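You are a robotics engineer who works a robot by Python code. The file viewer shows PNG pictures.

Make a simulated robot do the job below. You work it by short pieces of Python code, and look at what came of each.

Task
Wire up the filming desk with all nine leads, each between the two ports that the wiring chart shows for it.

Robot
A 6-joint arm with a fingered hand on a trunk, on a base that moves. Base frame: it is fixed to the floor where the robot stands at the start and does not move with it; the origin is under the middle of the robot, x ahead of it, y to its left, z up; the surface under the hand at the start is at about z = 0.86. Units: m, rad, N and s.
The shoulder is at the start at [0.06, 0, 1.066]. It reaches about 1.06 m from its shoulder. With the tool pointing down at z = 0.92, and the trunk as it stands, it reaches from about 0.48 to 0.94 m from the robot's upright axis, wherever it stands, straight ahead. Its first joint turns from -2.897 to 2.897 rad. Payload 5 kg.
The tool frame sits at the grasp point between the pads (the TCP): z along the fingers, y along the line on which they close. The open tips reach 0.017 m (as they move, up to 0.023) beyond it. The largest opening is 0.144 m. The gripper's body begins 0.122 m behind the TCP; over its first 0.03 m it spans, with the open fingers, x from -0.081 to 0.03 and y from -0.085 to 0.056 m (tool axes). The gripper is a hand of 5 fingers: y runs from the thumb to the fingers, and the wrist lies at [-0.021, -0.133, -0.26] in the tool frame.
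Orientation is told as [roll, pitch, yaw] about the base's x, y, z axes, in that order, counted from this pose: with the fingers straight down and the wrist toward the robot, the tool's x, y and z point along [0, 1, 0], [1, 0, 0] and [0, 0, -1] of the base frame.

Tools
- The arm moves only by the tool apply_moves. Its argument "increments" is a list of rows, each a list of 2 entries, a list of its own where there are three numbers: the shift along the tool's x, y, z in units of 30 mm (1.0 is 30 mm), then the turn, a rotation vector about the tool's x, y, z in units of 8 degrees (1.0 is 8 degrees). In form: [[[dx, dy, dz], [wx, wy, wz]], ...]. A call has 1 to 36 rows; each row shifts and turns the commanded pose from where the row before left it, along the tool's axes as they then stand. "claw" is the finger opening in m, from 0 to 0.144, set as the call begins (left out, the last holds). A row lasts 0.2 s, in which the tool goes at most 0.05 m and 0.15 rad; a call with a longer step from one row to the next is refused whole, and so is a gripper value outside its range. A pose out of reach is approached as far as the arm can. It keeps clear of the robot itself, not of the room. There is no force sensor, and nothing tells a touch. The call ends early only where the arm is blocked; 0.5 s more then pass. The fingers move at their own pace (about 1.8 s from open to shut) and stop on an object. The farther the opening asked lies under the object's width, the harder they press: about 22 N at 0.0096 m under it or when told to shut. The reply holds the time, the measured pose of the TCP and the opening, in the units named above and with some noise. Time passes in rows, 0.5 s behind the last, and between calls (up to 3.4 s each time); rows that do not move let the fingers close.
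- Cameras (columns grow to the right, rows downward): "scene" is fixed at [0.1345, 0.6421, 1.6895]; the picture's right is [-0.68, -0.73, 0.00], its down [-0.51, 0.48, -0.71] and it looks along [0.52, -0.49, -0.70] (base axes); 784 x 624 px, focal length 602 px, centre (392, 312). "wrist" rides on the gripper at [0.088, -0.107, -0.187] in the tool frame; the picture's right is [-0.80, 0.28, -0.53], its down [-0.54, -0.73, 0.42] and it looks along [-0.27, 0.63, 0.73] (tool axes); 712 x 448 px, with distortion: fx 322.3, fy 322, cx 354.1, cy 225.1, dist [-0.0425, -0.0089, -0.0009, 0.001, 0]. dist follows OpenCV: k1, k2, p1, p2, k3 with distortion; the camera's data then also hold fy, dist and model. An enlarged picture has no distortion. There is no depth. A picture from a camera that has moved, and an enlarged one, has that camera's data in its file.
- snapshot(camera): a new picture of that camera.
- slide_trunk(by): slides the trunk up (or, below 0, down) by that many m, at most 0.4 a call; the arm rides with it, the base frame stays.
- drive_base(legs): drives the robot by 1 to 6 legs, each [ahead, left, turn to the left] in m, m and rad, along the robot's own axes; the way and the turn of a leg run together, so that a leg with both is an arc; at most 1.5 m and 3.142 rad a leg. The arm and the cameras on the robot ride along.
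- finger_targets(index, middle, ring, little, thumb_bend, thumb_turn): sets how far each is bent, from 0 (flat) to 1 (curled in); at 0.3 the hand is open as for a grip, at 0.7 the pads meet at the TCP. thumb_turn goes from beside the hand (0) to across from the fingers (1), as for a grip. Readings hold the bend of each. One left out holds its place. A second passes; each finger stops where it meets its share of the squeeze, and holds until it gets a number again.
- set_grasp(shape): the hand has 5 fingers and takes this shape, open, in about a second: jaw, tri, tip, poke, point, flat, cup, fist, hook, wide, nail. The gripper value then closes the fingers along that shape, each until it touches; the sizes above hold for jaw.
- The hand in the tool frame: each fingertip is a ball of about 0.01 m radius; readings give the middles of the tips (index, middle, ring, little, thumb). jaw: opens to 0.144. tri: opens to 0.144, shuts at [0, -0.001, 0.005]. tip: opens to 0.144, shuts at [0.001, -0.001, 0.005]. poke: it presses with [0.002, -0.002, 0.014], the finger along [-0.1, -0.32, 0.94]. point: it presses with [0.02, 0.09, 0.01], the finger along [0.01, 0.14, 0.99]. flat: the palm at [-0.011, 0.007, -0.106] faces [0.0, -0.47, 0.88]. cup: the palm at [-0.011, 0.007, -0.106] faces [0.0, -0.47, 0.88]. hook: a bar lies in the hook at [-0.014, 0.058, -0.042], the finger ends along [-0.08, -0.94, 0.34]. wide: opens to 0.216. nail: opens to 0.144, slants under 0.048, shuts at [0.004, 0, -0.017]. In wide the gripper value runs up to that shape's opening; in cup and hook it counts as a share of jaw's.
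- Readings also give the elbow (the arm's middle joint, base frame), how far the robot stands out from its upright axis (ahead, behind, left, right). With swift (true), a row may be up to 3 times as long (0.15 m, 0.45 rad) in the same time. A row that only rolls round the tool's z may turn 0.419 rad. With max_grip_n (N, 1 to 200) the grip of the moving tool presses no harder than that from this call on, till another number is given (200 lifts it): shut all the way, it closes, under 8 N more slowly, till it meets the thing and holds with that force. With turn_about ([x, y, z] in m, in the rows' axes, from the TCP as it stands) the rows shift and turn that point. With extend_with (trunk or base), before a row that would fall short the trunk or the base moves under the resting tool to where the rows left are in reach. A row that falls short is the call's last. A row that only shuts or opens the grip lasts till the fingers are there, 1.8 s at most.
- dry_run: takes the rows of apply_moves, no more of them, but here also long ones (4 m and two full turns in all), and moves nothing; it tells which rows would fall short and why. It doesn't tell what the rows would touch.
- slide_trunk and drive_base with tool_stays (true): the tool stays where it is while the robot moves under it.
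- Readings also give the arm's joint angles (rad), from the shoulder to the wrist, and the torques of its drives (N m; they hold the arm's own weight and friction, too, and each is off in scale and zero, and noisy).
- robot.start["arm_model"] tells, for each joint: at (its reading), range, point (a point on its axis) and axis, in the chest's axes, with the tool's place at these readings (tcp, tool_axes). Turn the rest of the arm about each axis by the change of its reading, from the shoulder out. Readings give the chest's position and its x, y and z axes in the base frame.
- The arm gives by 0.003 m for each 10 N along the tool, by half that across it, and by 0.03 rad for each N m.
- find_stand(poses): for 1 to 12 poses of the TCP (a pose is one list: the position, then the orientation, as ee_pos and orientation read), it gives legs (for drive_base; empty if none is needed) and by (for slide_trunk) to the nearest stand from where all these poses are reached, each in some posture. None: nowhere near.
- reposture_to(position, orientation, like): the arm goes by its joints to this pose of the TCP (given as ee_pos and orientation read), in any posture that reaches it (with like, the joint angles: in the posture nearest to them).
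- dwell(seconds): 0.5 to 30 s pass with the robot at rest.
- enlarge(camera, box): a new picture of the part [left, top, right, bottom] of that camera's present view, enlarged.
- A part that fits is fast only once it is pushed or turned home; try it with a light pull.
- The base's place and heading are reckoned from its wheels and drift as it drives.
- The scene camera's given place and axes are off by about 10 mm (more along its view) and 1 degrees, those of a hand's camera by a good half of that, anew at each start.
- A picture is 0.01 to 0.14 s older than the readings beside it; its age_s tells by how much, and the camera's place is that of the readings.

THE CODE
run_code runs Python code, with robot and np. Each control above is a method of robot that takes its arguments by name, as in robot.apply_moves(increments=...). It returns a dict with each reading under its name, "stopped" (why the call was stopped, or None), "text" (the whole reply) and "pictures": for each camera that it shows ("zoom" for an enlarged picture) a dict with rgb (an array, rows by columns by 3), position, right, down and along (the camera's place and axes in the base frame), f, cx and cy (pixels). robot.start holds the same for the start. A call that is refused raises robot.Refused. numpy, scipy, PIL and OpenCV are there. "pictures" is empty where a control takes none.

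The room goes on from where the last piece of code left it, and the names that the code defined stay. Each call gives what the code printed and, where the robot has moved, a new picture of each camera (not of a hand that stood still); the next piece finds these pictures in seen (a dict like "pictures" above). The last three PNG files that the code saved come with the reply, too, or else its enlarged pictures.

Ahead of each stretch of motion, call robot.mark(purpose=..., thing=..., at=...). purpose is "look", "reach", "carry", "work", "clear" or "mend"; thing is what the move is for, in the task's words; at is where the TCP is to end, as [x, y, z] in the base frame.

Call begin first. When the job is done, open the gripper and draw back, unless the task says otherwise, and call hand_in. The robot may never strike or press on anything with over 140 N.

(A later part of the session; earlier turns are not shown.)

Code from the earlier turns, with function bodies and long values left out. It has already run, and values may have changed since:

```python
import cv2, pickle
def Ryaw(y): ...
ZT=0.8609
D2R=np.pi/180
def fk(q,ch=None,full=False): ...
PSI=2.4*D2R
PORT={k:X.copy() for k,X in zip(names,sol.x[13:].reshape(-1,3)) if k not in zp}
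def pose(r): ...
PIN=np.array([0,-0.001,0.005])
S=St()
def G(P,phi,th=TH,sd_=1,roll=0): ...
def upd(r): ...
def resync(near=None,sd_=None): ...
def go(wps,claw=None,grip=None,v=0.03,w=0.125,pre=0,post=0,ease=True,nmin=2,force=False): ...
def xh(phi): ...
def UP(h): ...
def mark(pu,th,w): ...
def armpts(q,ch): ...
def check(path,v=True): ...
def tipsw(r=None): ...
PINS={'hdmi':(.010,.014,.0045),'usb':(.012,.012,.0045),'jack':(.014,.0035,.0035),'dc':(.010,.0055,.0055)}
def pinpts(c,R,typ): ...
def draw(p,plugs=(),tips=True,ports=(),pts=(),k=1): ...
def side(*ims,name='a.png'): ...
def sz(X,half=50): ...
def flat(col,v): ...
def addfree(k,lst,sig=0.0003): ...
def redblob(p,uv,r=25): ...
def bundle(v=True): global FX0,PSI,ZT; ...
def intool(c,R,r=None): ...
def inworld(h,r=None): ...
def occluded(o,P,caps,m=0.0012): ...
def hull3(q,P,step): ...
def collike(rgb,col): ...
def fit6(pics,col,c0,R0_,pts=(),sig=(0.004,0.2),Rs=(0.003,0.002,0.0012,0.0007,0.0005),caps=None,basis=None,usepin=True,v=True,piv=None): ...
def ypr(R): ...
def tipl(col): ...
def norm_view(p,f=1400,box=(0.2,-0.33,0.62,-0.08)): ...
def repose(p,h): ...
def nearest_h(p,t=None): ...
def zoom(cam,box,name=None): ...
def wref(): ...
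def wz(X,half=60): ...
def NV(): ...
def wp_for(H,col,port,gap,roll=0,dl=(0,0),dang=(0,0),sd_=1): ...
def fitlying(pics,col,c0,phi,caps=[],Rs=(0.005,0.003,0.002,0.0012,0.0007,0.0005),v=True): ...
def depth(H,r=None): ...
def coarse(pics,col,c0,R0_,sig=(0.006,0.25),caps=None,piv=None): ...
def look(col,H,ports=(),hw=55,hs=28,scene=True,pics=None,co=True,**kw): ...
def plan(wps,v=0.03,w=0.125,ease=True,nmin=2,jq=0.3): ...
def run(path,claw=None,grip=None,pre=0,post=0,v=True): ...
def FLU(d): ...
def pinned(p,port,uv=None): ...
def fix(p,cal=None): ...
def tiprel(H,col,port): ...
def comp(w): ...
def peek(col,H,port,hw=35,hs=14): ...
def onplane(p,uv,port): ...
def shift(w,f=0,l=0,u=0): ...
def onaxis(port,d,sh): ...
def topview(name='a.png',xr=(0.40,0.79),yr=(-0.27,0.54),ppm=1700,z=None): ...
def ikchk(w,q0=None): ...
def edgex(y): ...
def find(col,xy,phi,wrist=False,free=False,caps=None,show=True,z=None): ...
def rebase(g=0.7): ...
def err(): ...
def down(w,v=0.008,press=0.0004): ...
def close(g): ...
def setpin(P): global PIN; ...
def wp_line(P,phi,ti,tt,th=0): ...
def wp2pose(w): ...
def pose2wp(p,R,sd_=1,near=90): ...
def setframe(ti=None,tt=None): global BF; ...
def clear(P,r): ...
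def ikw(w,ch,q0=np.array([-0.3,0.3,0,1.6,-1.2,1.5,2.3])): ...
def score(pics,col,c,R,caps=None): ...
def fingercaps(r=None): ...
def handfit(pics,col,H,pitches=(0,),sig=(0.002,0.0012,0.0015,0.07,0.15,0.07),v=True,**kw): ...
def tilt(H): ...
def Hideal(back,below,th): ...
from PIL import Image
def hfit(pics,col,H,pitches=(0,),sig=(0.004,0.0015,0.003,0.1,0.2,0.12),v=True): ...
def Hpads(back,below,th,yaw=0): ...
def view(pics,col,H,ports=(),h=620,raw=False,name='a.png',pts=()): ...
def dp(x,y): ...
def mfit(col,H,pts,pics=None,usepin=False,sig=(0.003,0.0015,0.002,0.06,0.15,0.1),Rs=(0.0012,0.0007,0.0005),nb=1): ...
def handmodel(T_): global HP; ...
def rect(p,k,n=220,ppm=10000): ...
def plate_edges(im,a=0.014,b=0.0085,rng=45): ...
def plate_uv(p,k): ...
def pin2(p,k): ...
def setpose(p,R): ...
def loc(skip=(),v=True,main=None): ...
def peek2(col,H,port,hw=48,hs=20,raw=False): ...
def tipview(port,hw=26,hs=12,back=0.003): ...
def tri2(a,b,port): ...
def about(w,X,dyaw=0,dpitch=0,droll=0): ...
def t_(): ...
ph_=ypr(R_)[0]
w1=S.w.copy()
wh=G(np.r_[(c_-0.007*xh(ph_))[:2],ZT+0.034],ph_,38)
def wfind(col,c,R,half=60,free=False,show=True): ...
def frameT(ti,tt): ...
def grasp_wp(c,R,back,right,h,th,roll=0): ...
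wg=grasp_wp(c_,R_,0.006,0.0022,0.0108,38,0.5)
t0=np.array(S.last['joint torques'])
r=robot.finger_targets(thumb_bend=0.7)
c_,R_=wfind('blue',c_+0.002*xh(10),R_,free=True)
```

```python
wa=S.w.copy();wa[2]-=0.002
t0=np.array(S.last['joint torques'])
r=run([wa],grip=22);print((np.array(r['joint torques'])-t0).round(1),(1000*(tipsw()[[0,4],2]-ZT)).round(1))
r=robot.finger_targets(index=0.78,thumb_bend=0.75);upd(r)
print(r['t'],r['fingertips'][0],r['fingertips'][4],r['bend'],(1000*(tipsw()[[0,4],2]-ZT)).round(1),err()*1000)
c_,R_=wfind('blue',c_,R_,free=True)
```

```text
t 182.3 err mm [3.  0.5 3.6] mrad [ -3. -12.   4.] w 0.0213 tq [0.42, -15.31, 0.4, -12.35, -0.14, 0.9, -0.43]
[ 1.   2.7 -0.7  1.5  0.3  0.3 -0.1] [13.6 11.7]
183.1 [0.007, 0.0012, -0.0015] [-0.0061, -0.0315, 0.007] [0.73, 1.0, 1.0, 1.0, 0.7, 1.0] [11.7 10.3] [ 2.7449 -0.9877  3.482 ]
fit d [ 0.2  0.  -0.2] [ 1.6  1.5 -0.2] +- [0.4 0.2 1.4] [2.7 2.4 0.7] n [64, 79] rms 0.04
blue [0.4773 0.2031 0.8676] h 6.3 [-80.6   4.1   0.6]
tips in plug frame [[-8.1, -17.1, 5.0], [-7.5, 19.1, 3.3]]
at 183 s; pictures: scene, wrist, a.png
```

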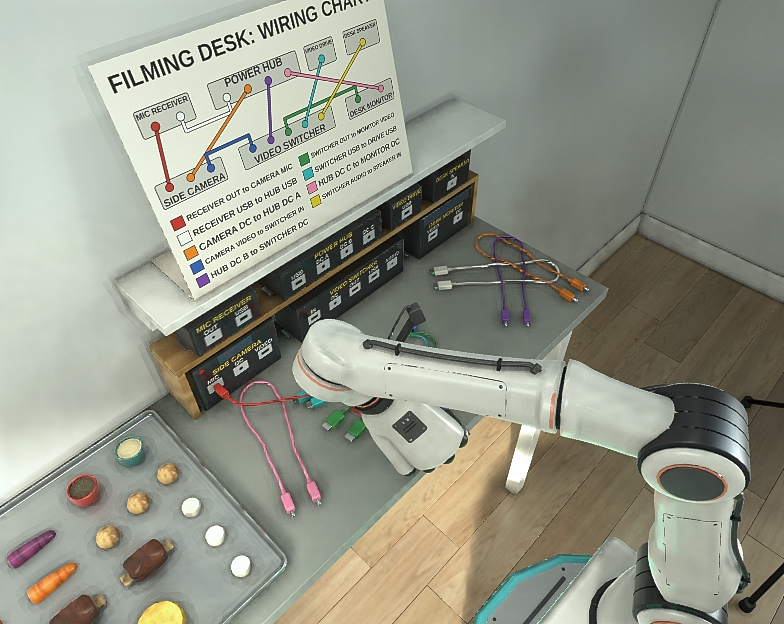

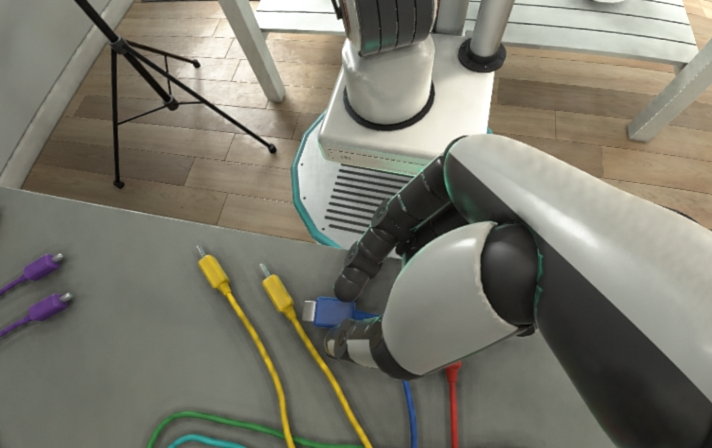

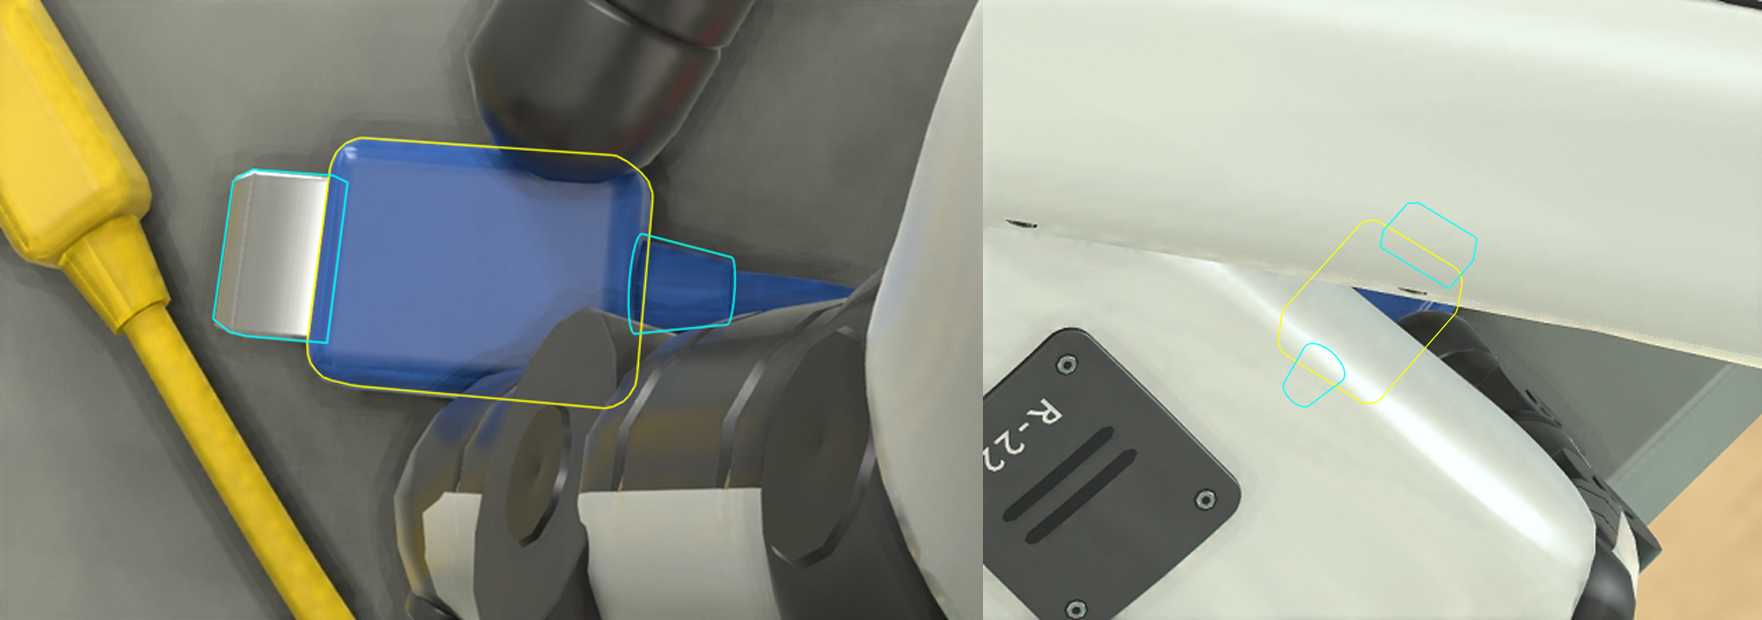

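```python
PINS['hdmi']=(0.0093,0.014,0.0045)
c_,R_=fit6(S.pics[:1],'blue',c_,Ryaw(ypr(R_)[0]*D2R),sig=(0.002,0.002,0.001,0.01,0.01,0.1),Rs=(0.001,0.0007,0.0005))
H=intool(c_,R_);print(tilt(H));depth(H)
wg=wp_for(H,'blue','sw_in',0.012);mark('carry','blue lead',wg)
w1=S.w.copy();w1[:3]+=[0.004,0.002,0.028];w1[3]+=4
r=go([w1],force=True);print(r['fingertips'][0],r['fingertips'][4])
c_,R_=inworld(H);pics=[wz(c_,55)];H2=handfit(pics,'blue',H);view(pics,'blue',H)
```

```text
fit d [-0.1  0.  -0.1] [0.  0.  0.2] +- [0.2 0.2 0.8] [0.6 0.6 0.7] n [64, 80] rms 0.04
38.087532046957676
tips in plug frame (mm) [[-7.7, -17.1, 5.5], [-7.1, 19.1, 4.1]]
rows 2 clear rack/shelf/chart/table [0.178 0.134 0.141 0.014] [(0, 51), (0, 51), (0, 51), (0, 13)] lim 0.14 q6 2.52 dq 0.08 err 0.0000 [-0.48  0.16  1.54 -1.33  2.57  2.79]
t 184.0 err mm [ 0.9  1.4 -0.8] mrad [ 0. -2. -2.] w 0.0209 tq [0.23, -18.13, 1.11, -15.31, -1.04, 0.24, -0.27]
[0.0071, 0.0034, 0.0003] [-0.0076, -0.0286, 0.0058]
starts [(np.float32(0.87), np.float64(4.1))]
plug [0.4787 0.2085 0.8903] [-74.    4.1   0.9] tilt in hand 41.9
tips in plug frame (mm) [[-6.7, -17.5, 4.0], [-7.5, 18.1, 2.8]]
at 184 s; pictures: scene, wrist, a.png
```

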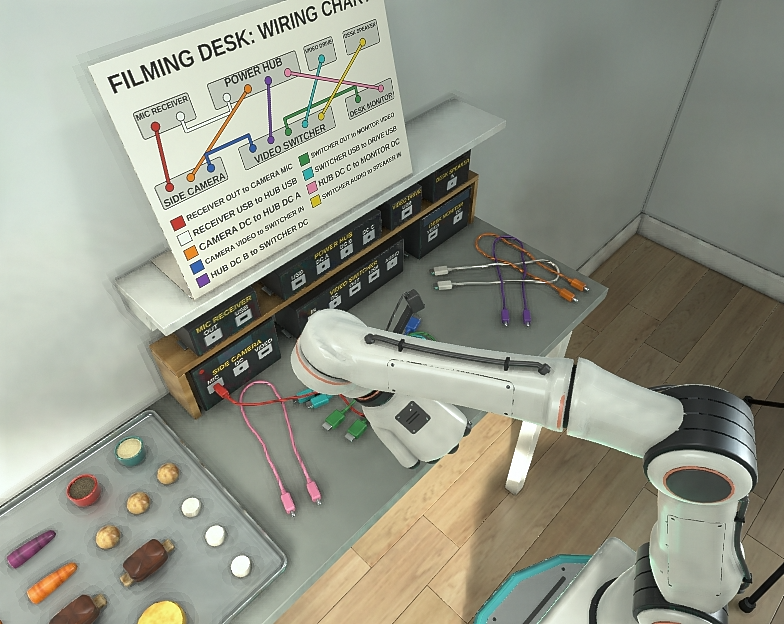

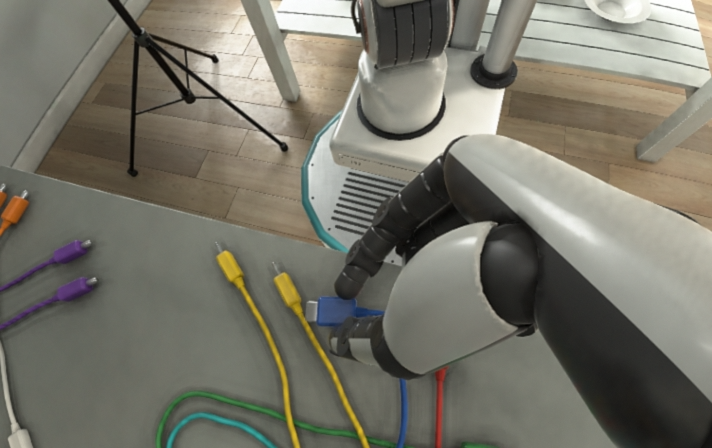

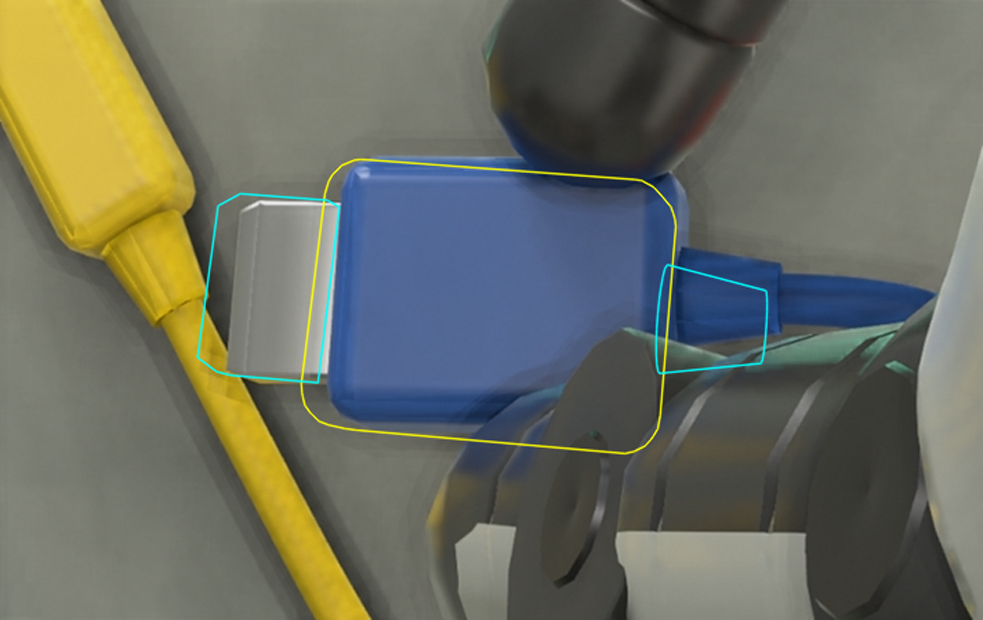

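```python
H=H2
wg=wp_for(H,'blue','sw_in',0.010,dang=(0,1.5))
w2=G([0.60,0.235,ZT+0.085],-25,42)
r=go([w2,wg],v=0.035)
loc(main='sw_in')
def both(col,H,port,hw=52,hs=22):
    c,R=inworld(H);m=(c+PORT[port])/2
    return [pin2(wz(m,hw),port),pin2(sz(PORT[port]-0.010*NV(),hs),port)]
pics=both('blue',H,'sw_in',62)
H=handfit(pics[:1],'blue',H);print(tiprel(H,'blue','sw_in'));view(pics,'blue',H,['sw_in']);print(r['fingertips'][0],r['fingertips'][4])
```

```text
rows 13 clear rack/shelf/chart/table [0.023 0.039 0.041 0.034] [(12, 1), (12, 18), (12, 18), (0, 11)] lim 0.27 q6 1.47 dq 0.14 err 0.0000 [-0.34  0.18  1.49 -1.02  1.47  2.11]
t 187.2 err mm [ 1.3 -1.1 -2.1] mrad [-4. -3. -2.] w 0.0211 tq [-0.69, -21.52, 0.57, -17.88, -2.38, -1.17, -0.34]
loc d [-0.2 -0.9  1.2] [ 3.  8. -2.] +- [0.1 0.1 0.2] {'hub_usb': 0.14, 'hub_a': 0.01, 'sw_in': 0.02, 'sw_dc': 0.05, 'sw_out': 0.03, 'sw_usb': 0.03, 'sw_aud': 0.06, 'hub_b': 0.03, 'hub_c': 0.04}
port not found in scene
starts [(np.float32(0.91), np.float64(3.0))]
plug [0.7178 0.2413 0.9065] [2.8 3.  0.8] tilt in hand 43.1
tips in plug frame (mm) [[-6.7, -17.5, 4.7], [-7.1, 18.1, 2.9]]
(array([-9.31, -1.87, -2.08]), array([2.8, 3. , 0.8]))
[0.0071, 0.0034, 0.0003] [-0.0076, -0.0286, 0.0058]
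at 187 s; pictures: scene, wrist, a.png
```

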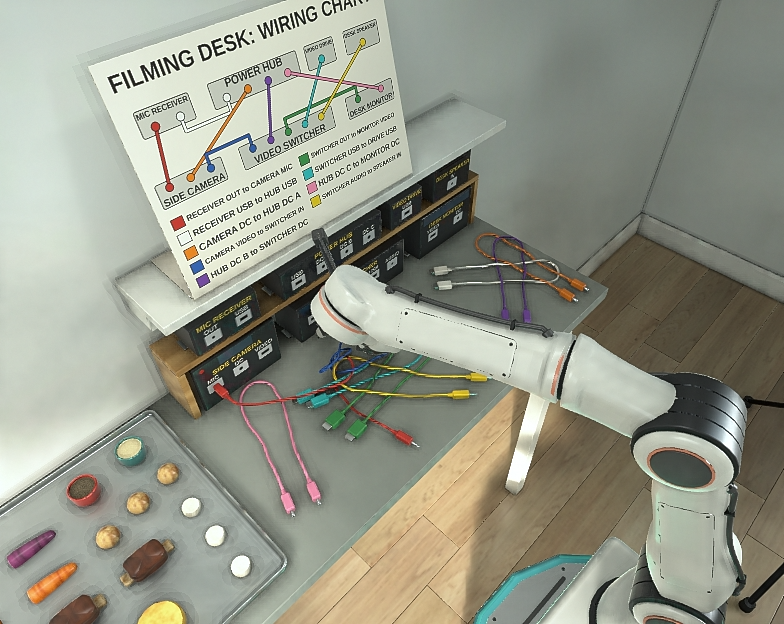

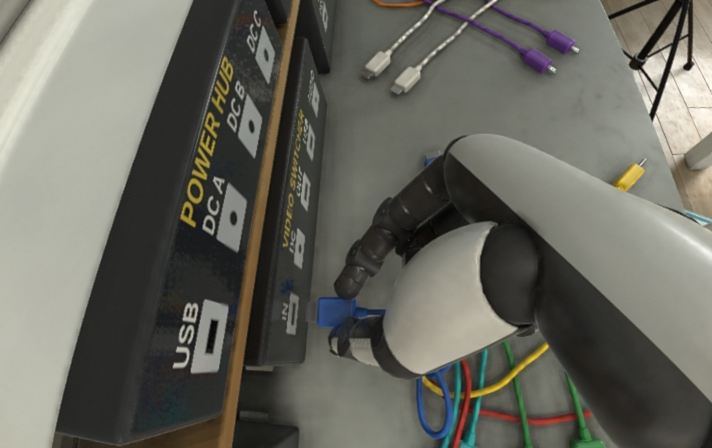

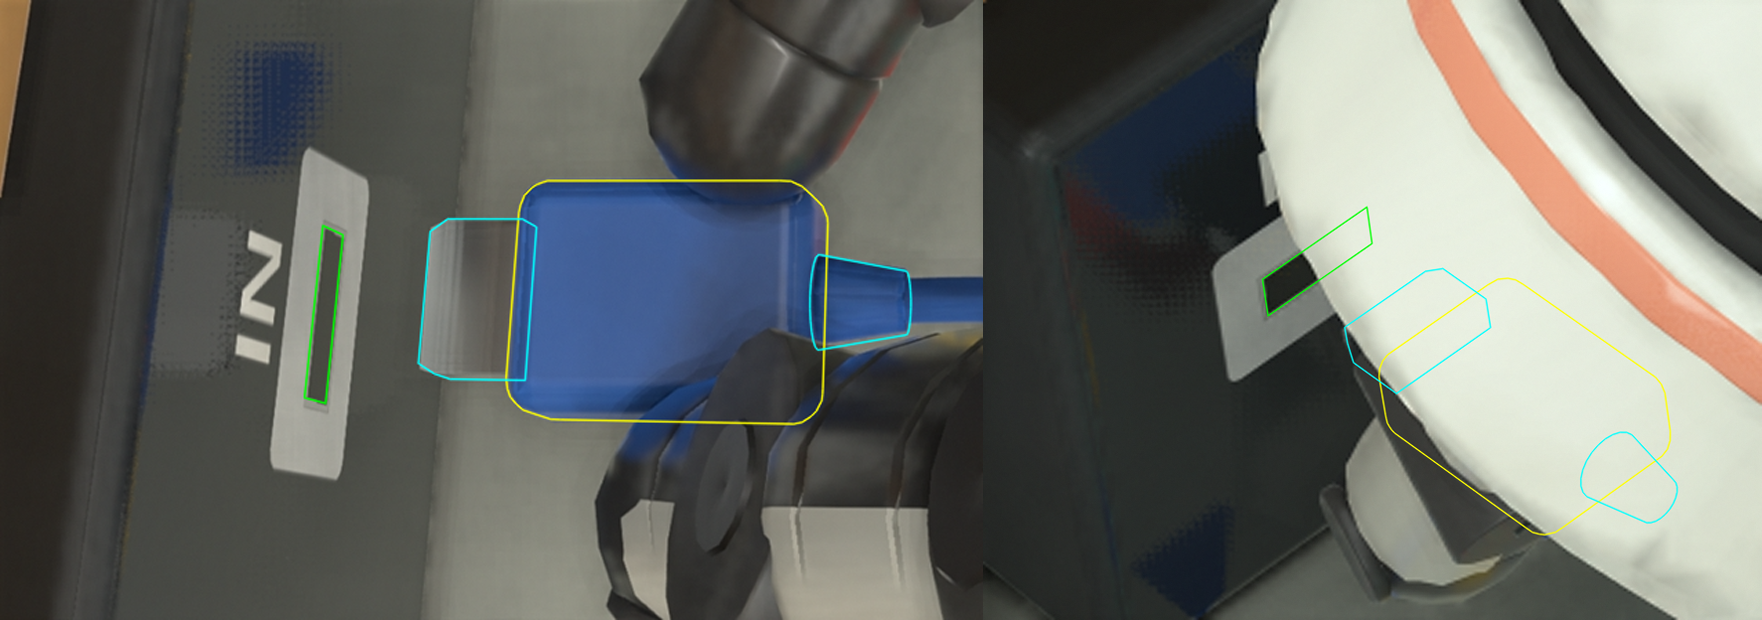

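```python
def approach(col,H,port,depth_=0.001,pre=0.004,**kw):
    wb=comp(wp_for(H,col,port,-depth_,**kw));wa=shift(wb,-pre-depth_);w0=(S.w+wa)/2+0.2*(wa-S.w)
    path=[w0,wa,(wa+wb)/2,wb];check(path);return run(path)
mark('work','blue lead',wp_for(H,'blue','sw_in',-0.0093))
r=approach('blue',H,'sw_in',0.0012,dang=(0,1.2),dl=(0,-0.0004))
def near(col,H,port,hw=44,raw=False,fit=True):
    loc(main=port,v=False);a=pin2(wz(PORT[port]-0.016*NV(),hw),port)
    b=pin2(wz(PORT[port]-0.001*NV(),22),port) if False else wz(PORT[port]-0.001*NV(),22)
    b['shift']=a.get('shift',0);r=S.last
    print('rigid tip F,L,U',*tiprel(H,col,port),'lag',(FLU(err())*1000).round(1),r['fingertips'][0],r['fingertips'][4])
    c,R=inworld(H);ims=[draw(a,[(col,c,R)],tips=False,ports=[port]),b['rgb']]
    view([a,b],col,H,[port]);h=620
    Image.fromarray(np.hstack([cv2.resize(i,(int(round(i.shape[1]*h/i.shape[0])),h),interpolation=cv2.INTER_CUBIC) for i in ims])).save('a.png')
near('blue',H,'sw_in')
```

```text
rows 4 clear rack/shelf/chart/table [0.013 0.036 0.038 0.038] [(3, 1), (3, 18), (3, 18), (1, 11)] lim 0.84 q6 1.44 dq 0.03 err 0.0000 [-0.35  0.2   1.48 -1.05  1.44  2.16]
t 188.5 err mm [ 1.4 -0.5 -1.1] mrad [-9.  3.  1.] w 0.0211 tq [-0.66, -22.03, 0.76, -17.79, -2.45, -1.25, -0.28]
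rigid tip F,L,U [1.05 0.77 0.9 ] [ 2.6  1.2 -0.2] lag [ 0.8 -1.4  0.5] [0.0071, 0.0034, 0.0003] [-0.0076, -0.0286, 0.0058]
at 189 s; pictures: scene, wrist, a.png
```

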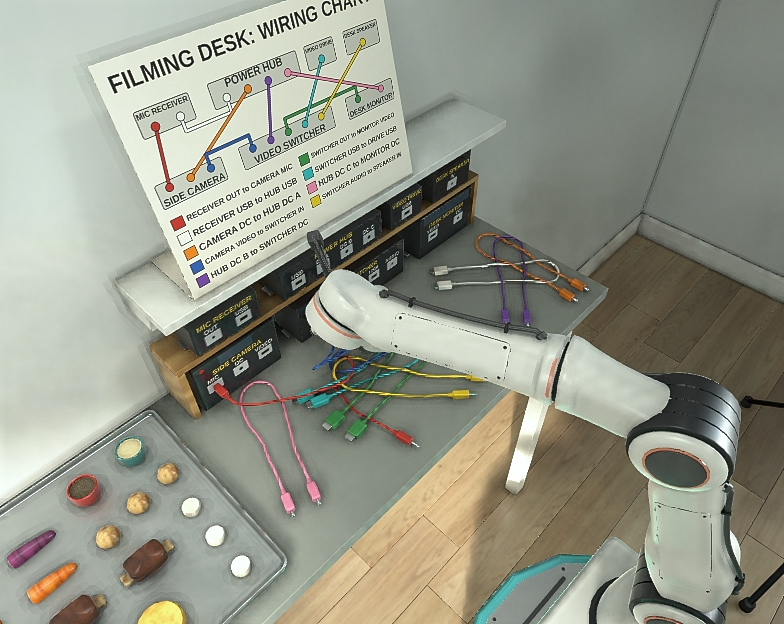

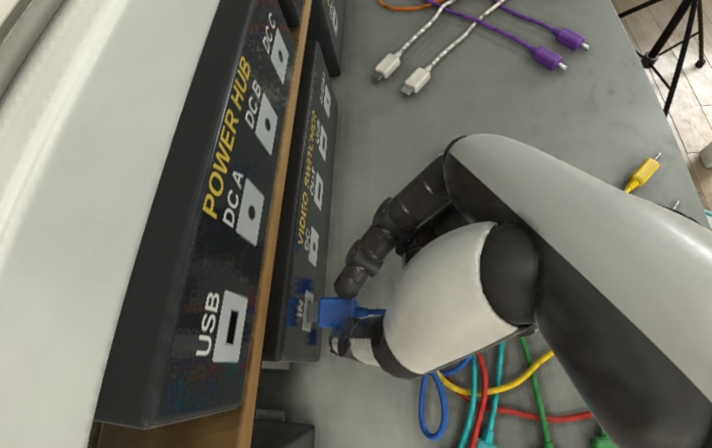

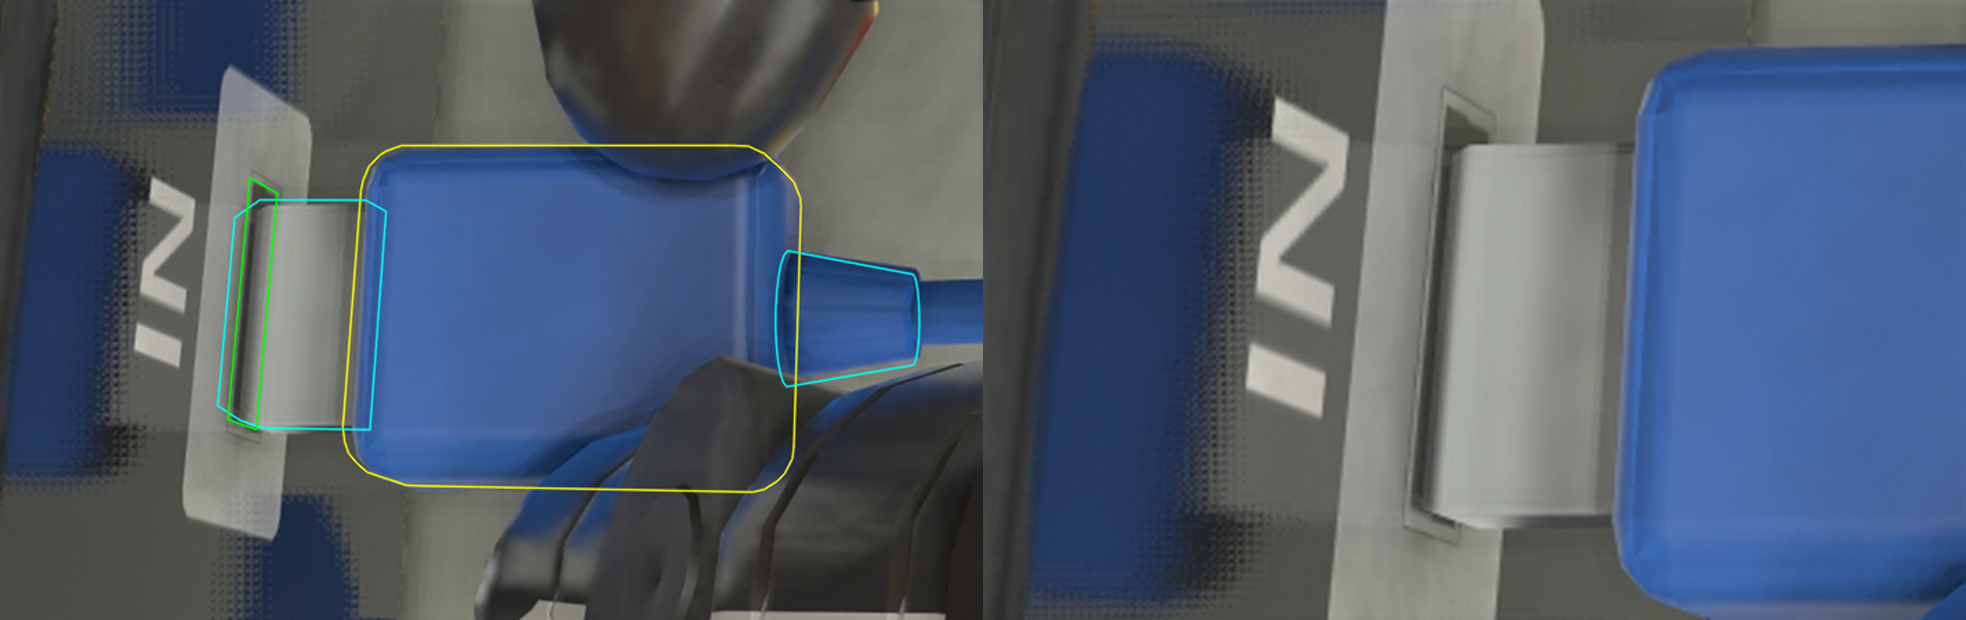

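```python
wa=shift(S.w,0.002,-0.0008,-0.0003);wb=shift(wa,0.0025);wc=shift(wb,0.0025)
r=run([wa,wb,wc]);near('blue',H,'sw_in')
```

```text
t 189.4 err mm [-1.4 -2.6  1.5] mrad [-7.  2. -2.] w 0.0209 tq [-0.2, -20.56, 1.16, -19.28, -2.43, -2.32, -0.21]
rigid tip F,L,U [ 4.81 -0.74  1.69] [ 2.6  1.2 -0.1] lag [-2.4 -2.1  1.5] [0.0065, 0.0045, 0.0] [-0.0092, -0.0281, 0.0065]
at 189 s; pictures: scene, wrist, a.png
```

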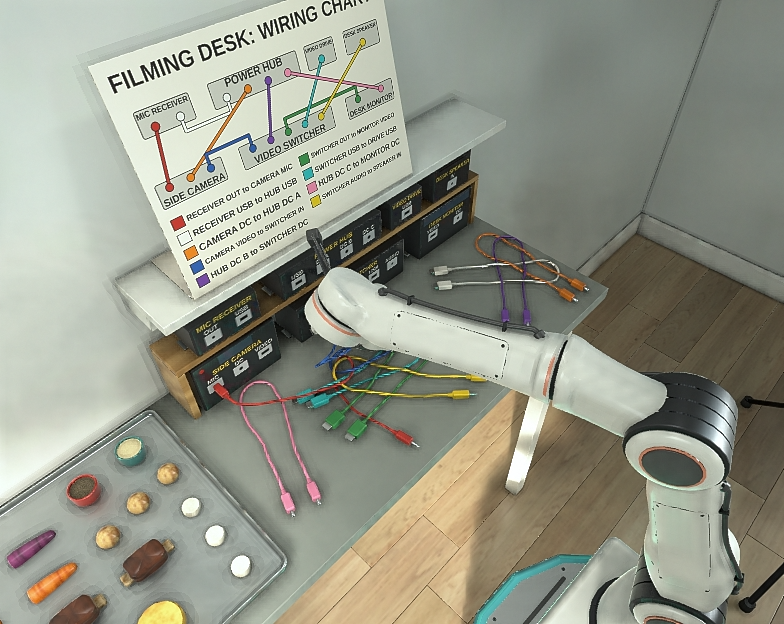

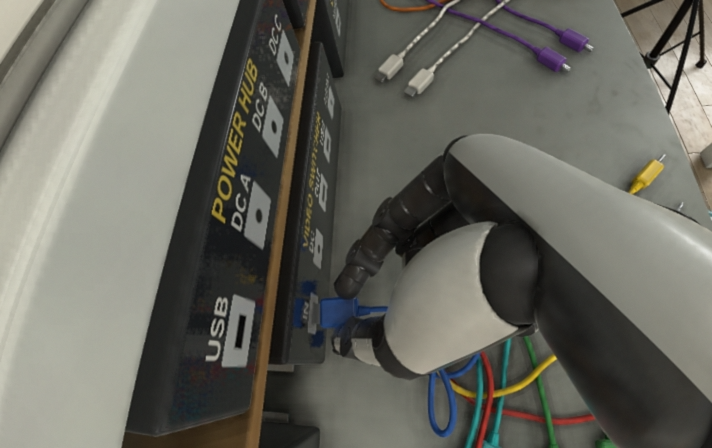

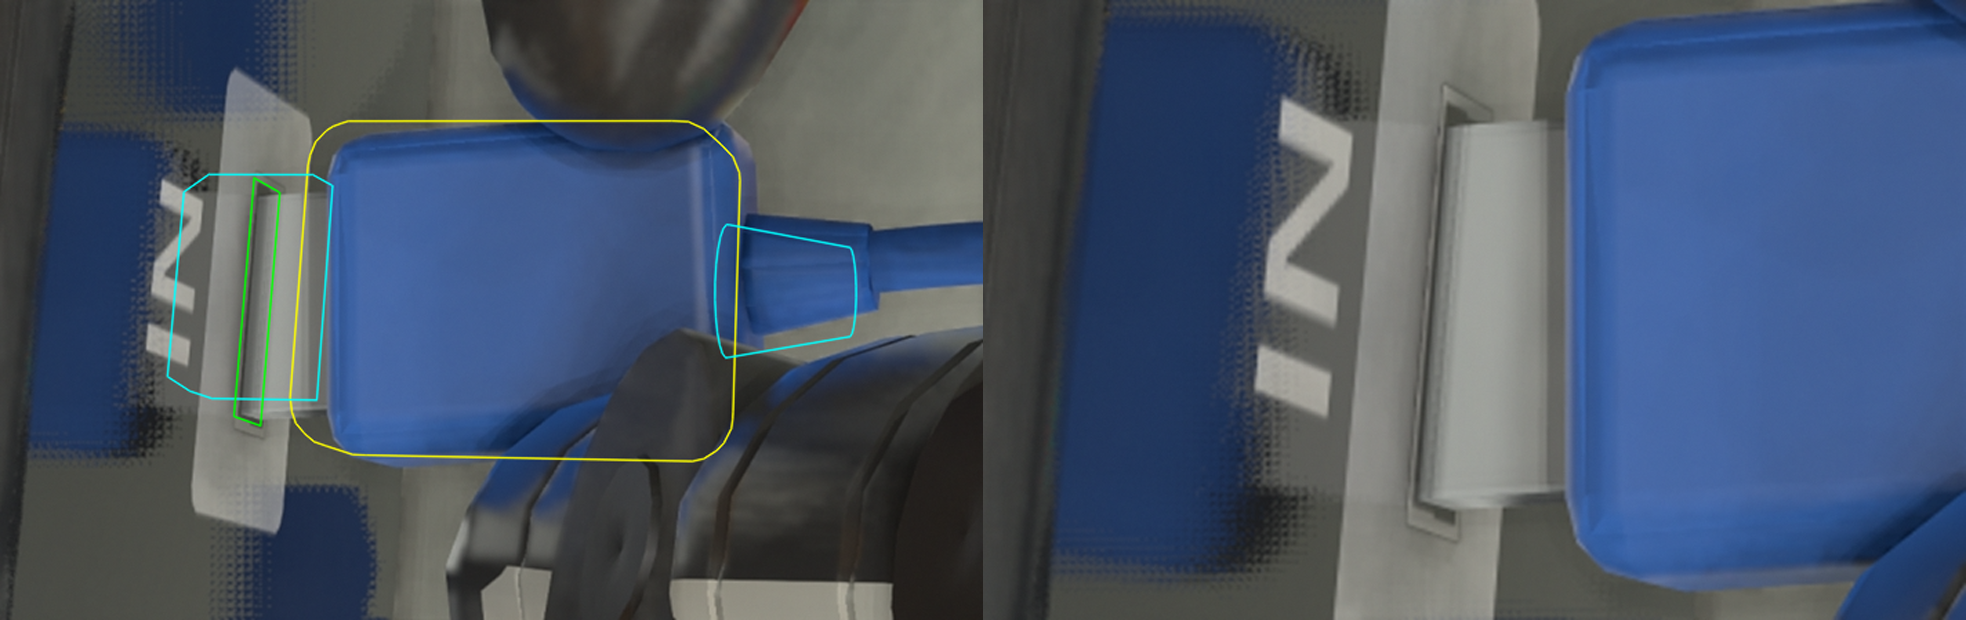

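```python
def now(col,H,port,show=True):
    H2=handfit(S.pics[:1],col,H,v=False,sig=(0.003,0.002,0.001,0.05,0.1,0.1))
    c,R=inworld(H2);p,Rt=pose(S.last)
    print('plug tip F,L,U',*tiprel(H2,col,port),'mid',(1000*FLU(c-PORT[port])).round(1),'tilt %.1f'%tilt(H2));depth(H2)
    if show: view(S.pics,col,H2,[port])
    return H2
H2=now('blue',H,'sw_in')
```

```text
plug tip F,L,U [3.29 0.44 0.  ] [5.2 3.9 0.3] mid [-19.9  -0.7   1.6] tilt 45.8
tips in plug frame (mm) [[-7.2, -18.1, 4.5], [-5.7, 18.5, 1.5]]
at 189 s; pictures: a.png
```

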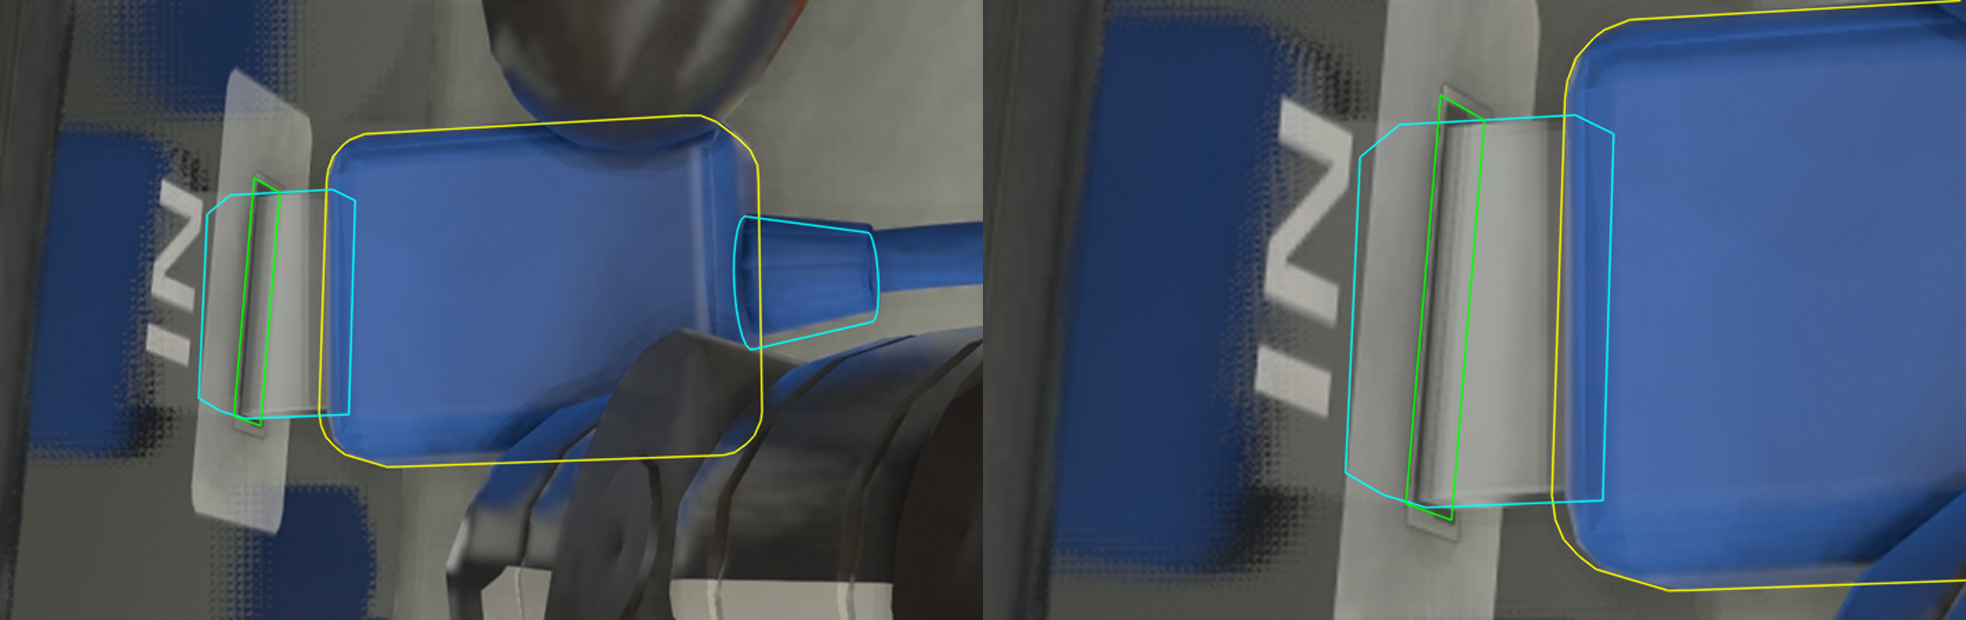

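```python
wa=shift(S.w,0.001,0.0019,-0.0018);wa[3]-=2;wa[4]+=1;wb=shift(wa,0.002)
r=run([wa,wb]);near('blue',H2,'sw_in');H2=now('blue',H2,'sw_in',False)
```

```text
t 190.0 err mm [-4.1 -2.5  0.8] mrad [-3. -2. -1.] w 0.0207 tq [-0.67, -19.32, 0.46, -19.34, -2.42, -3.04, -0.23]
port not found in wrist
rigid tip F,L,U [ 5.32  1.09 -0.24] [3.1 2.5 0.2] lag [-3.4 -2.3  2.4] [0.0065, 0.0045, 0.0] [-0.0092, -0.027, 0.0058]
plug tip F,L,U [4.74 0.4  0.23] [3.5 1.1 0.1] mid [-18.5  -0.    0.7] tilt 44.4
tips in plug frame (mm) [[-6.6, -17.2, 4.8], [-5.7, 18.3, 1.9]]
at 190 s; pictures: scene, wrist, a.png
```

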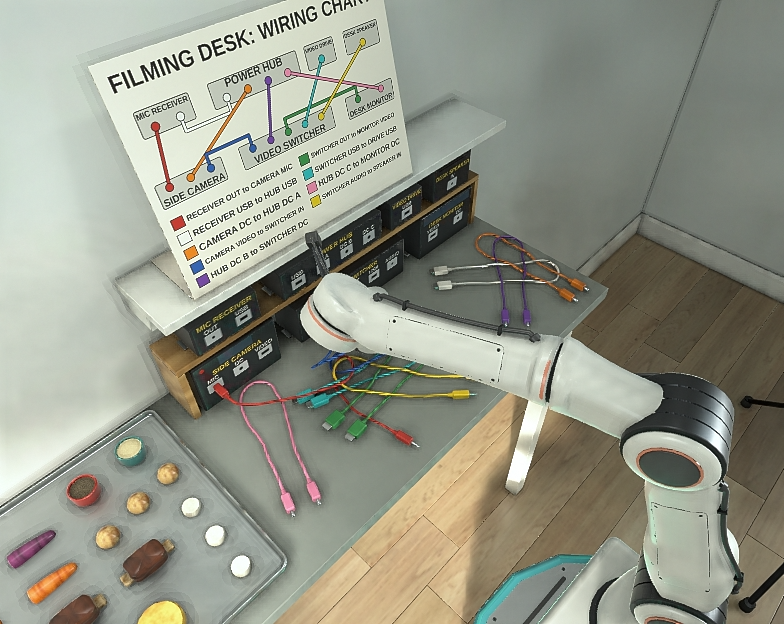

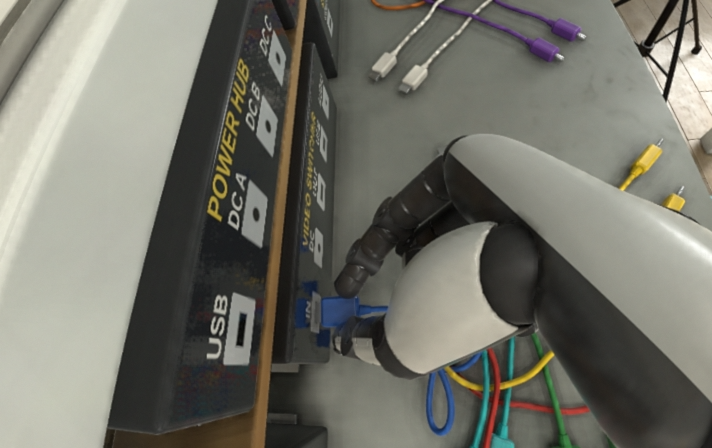

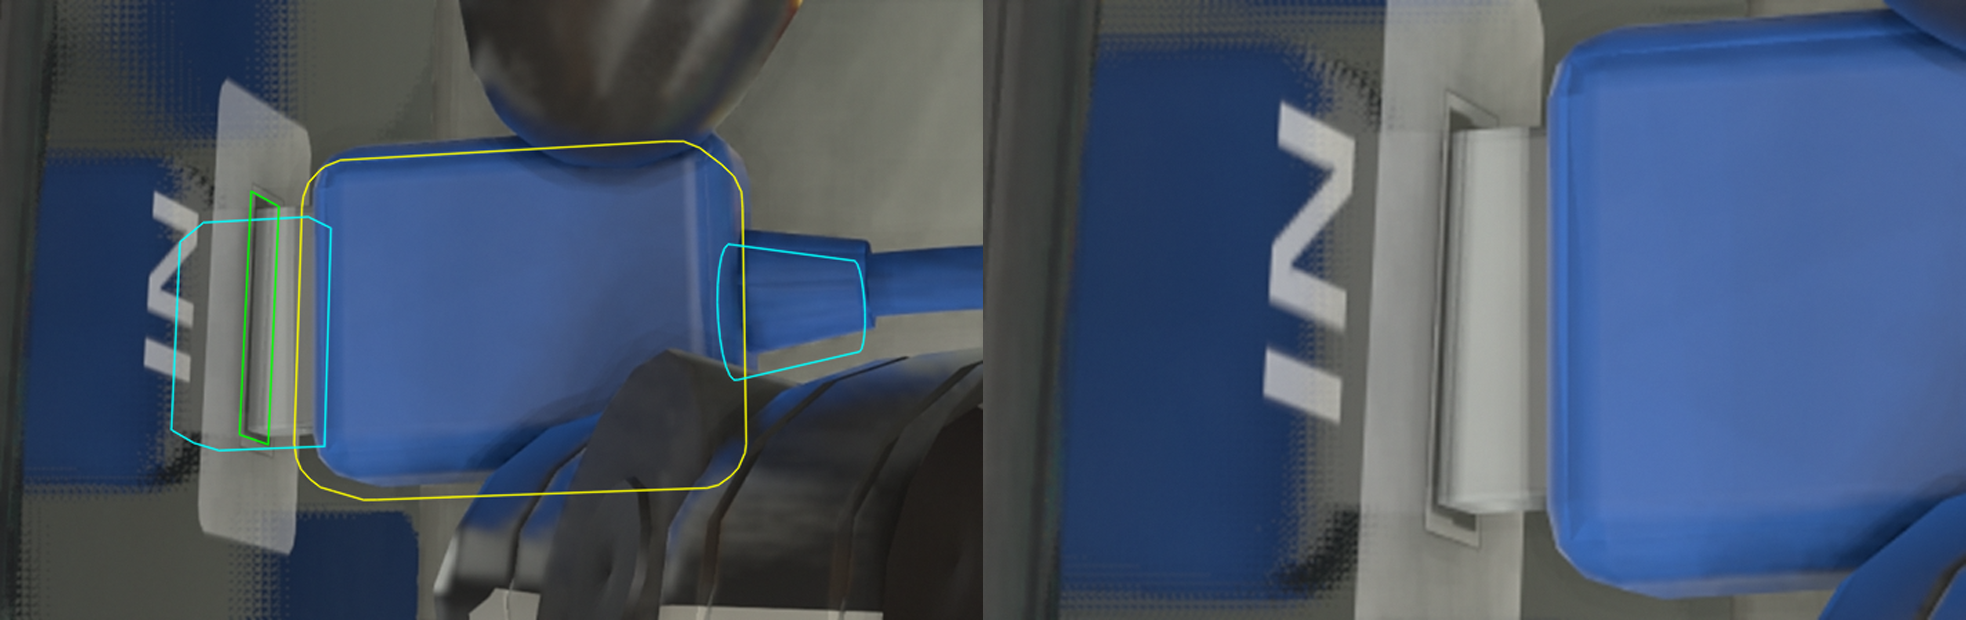

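```python
wa=shift(S.w,0.002,0.0003,-0.0003);wb=shift(wa,0.002);wc=shift(wb,0.002)
r=run([wa,wb,wc]);near('blue',H2,'sw_in');H2=now('blue',H2,'sw_in',False)
```

```text
t 190.9 err mm [-4.1 -2.4  3.2] mrad [-3. -4.  0.] w 0.0195 tq [-0.3, -17.43, 0.81, -18.11, -2.53, -3.51, -0.11]
rigid tip F,L,U [9.27 1.08 1.32] [3.5 1.1 0. ] lag [-4.9 -2.   3.8] [0.0066, 0.0027, -0.0007] [-0.0126, -0.0249, 0.0054]
plug tip F,L,U [9.21 0.86 1.02] [ 3.7  1.7 -0.6] mid [-14.1   0.3   1.7] tilt 44.9
tips in plug frame (mm) [[-6.6, -15.4, 5.8], [-8.6, 18.1, -0.4]]
at 191 s; pictures: scene, wrist, a.png
```

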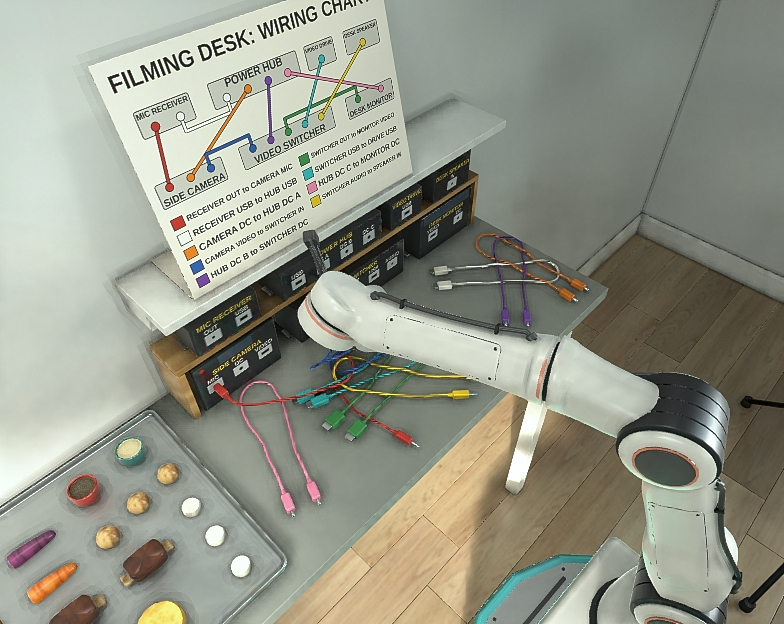

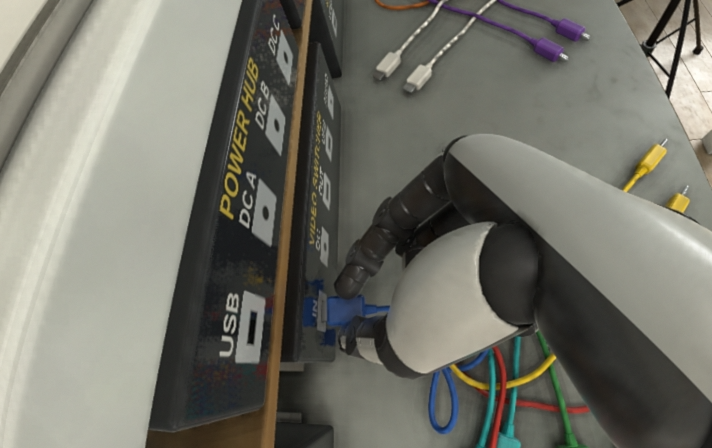

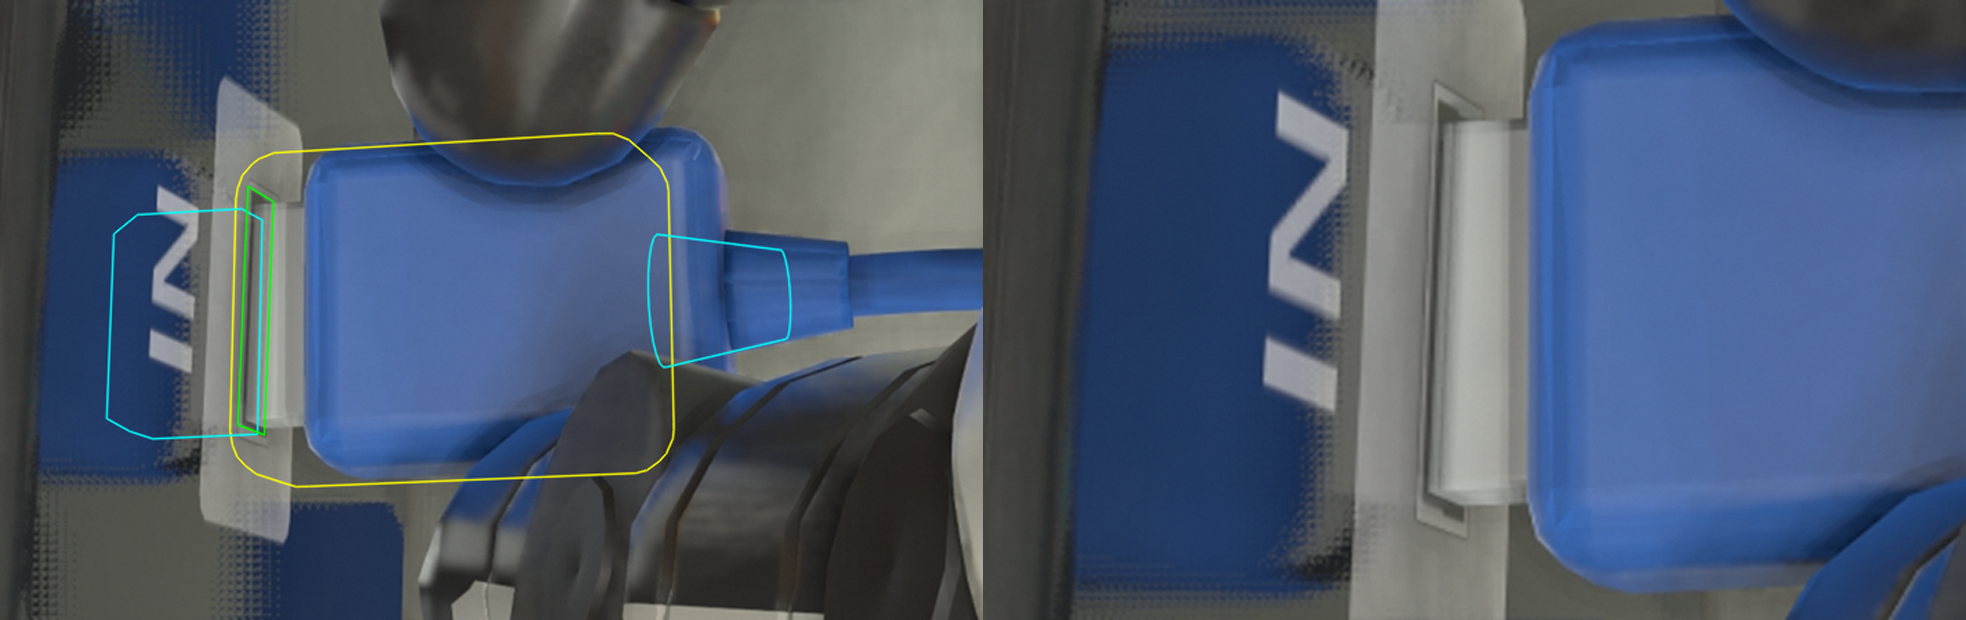

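```python
def jac(h,X):
    q=np.array(h['joint angles']);_,_,pts,axs=fk(q,np.array(h['chest position']),True)
    return np.array([np.cross(axs[i],X-pts[i]) for i in range(7)])
TSIG=np.array([0.8,1.0,0.8,0.7,0.2,0.2,0.15])
def force(h0,h=None):
    "force that the hand puts on the plug (F,L,U), from the change of the torques"
    h=h or S.last;p,R=pose(h);J=jac(h,p+R@PIN);dt=np.array(h['joint torques'])-np.array(h0['joint torques'])
    f=np.linalg.lstsq(J/TSIG[:,None],dt/TSIG,rcond=None)[0];return FLU(f).round(1),(dt-J@f).round(1)
for i in(-3,-2,-1): print(S.hist[i]['t'],force(S.hist[-4],S.hist[i]))
print((jac(S.last,tipsw()[0])).round(2))
print([ (h['t']) for h in S.hist[-22:]])
Hs=intool(PORT['sw_in']-0.0187*NV(),Ryaw(PSI+0.02))
H2=mfit('blue',Hs,[((-22,0,0),(849,286))],pics=S.pics[:1],sig=(0.002,0.001,0.0006,0.04,0.1,0.1));print(tiprel(H2,'blue','sw_in'));view(S.pics,'blue',H2,['sw_in'])
```

```text
189.4 (array([ 6. ,  1.1, -0.8]), array([ 0.8,  0.2,  0.4, -0.6,  0.1,  0. , -0.1]))
190.0 (array([10.1,  2.2, -2.2]), array([ 0.7,  0.1, -0.3, -0.5,  0.1, -0. , -0.1]))
190.9 (array([14.5,  1.5, -4.9]), array([ 0.3, -0.3,  0.1,  0.1,  0.1, -0. , -0. ]))
[[ 0.08 -0.67 -0.  ]
 [ 0.11  0.04 -0.66]
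 [ 0.    0.    0.  ]
 [-0.21 -0.08 -0.54]
 [-0.09  0.18 -0.15]
 [-0.2  -0.09 -0.12]
 [ 0.02 -0.04  0.03]]
[123.9, 124.6, 125.7, 127.1, 128.0, 149.3, 159.3, 161.0, 169.5, 175.7, 177.6, 178.8, 180.0, 181.4, 182.3, 183.1, 184.0, 187.2, 188.5, 189.4, 190.0, 190.9]
fit d [ 0.7 -0.  -0.1] [0.2 0.3 0.2] +- [0.2 0.1 0.6] [2.  3.4 0.6] n [50] rms 0.13
ypr [3.8 0.3 0.2] tilt 43.5 res px [[0.1, -0.0]]
tips in plug frame (mm) [[-2.6, -15.1, 8.0], [-4.6, 18.4, 1.4]]
(array([ 5.27,  0.54, -0.2 ]), array([3.8, 0.3, 0.2]))
at 191 s; pictures: a.png
```

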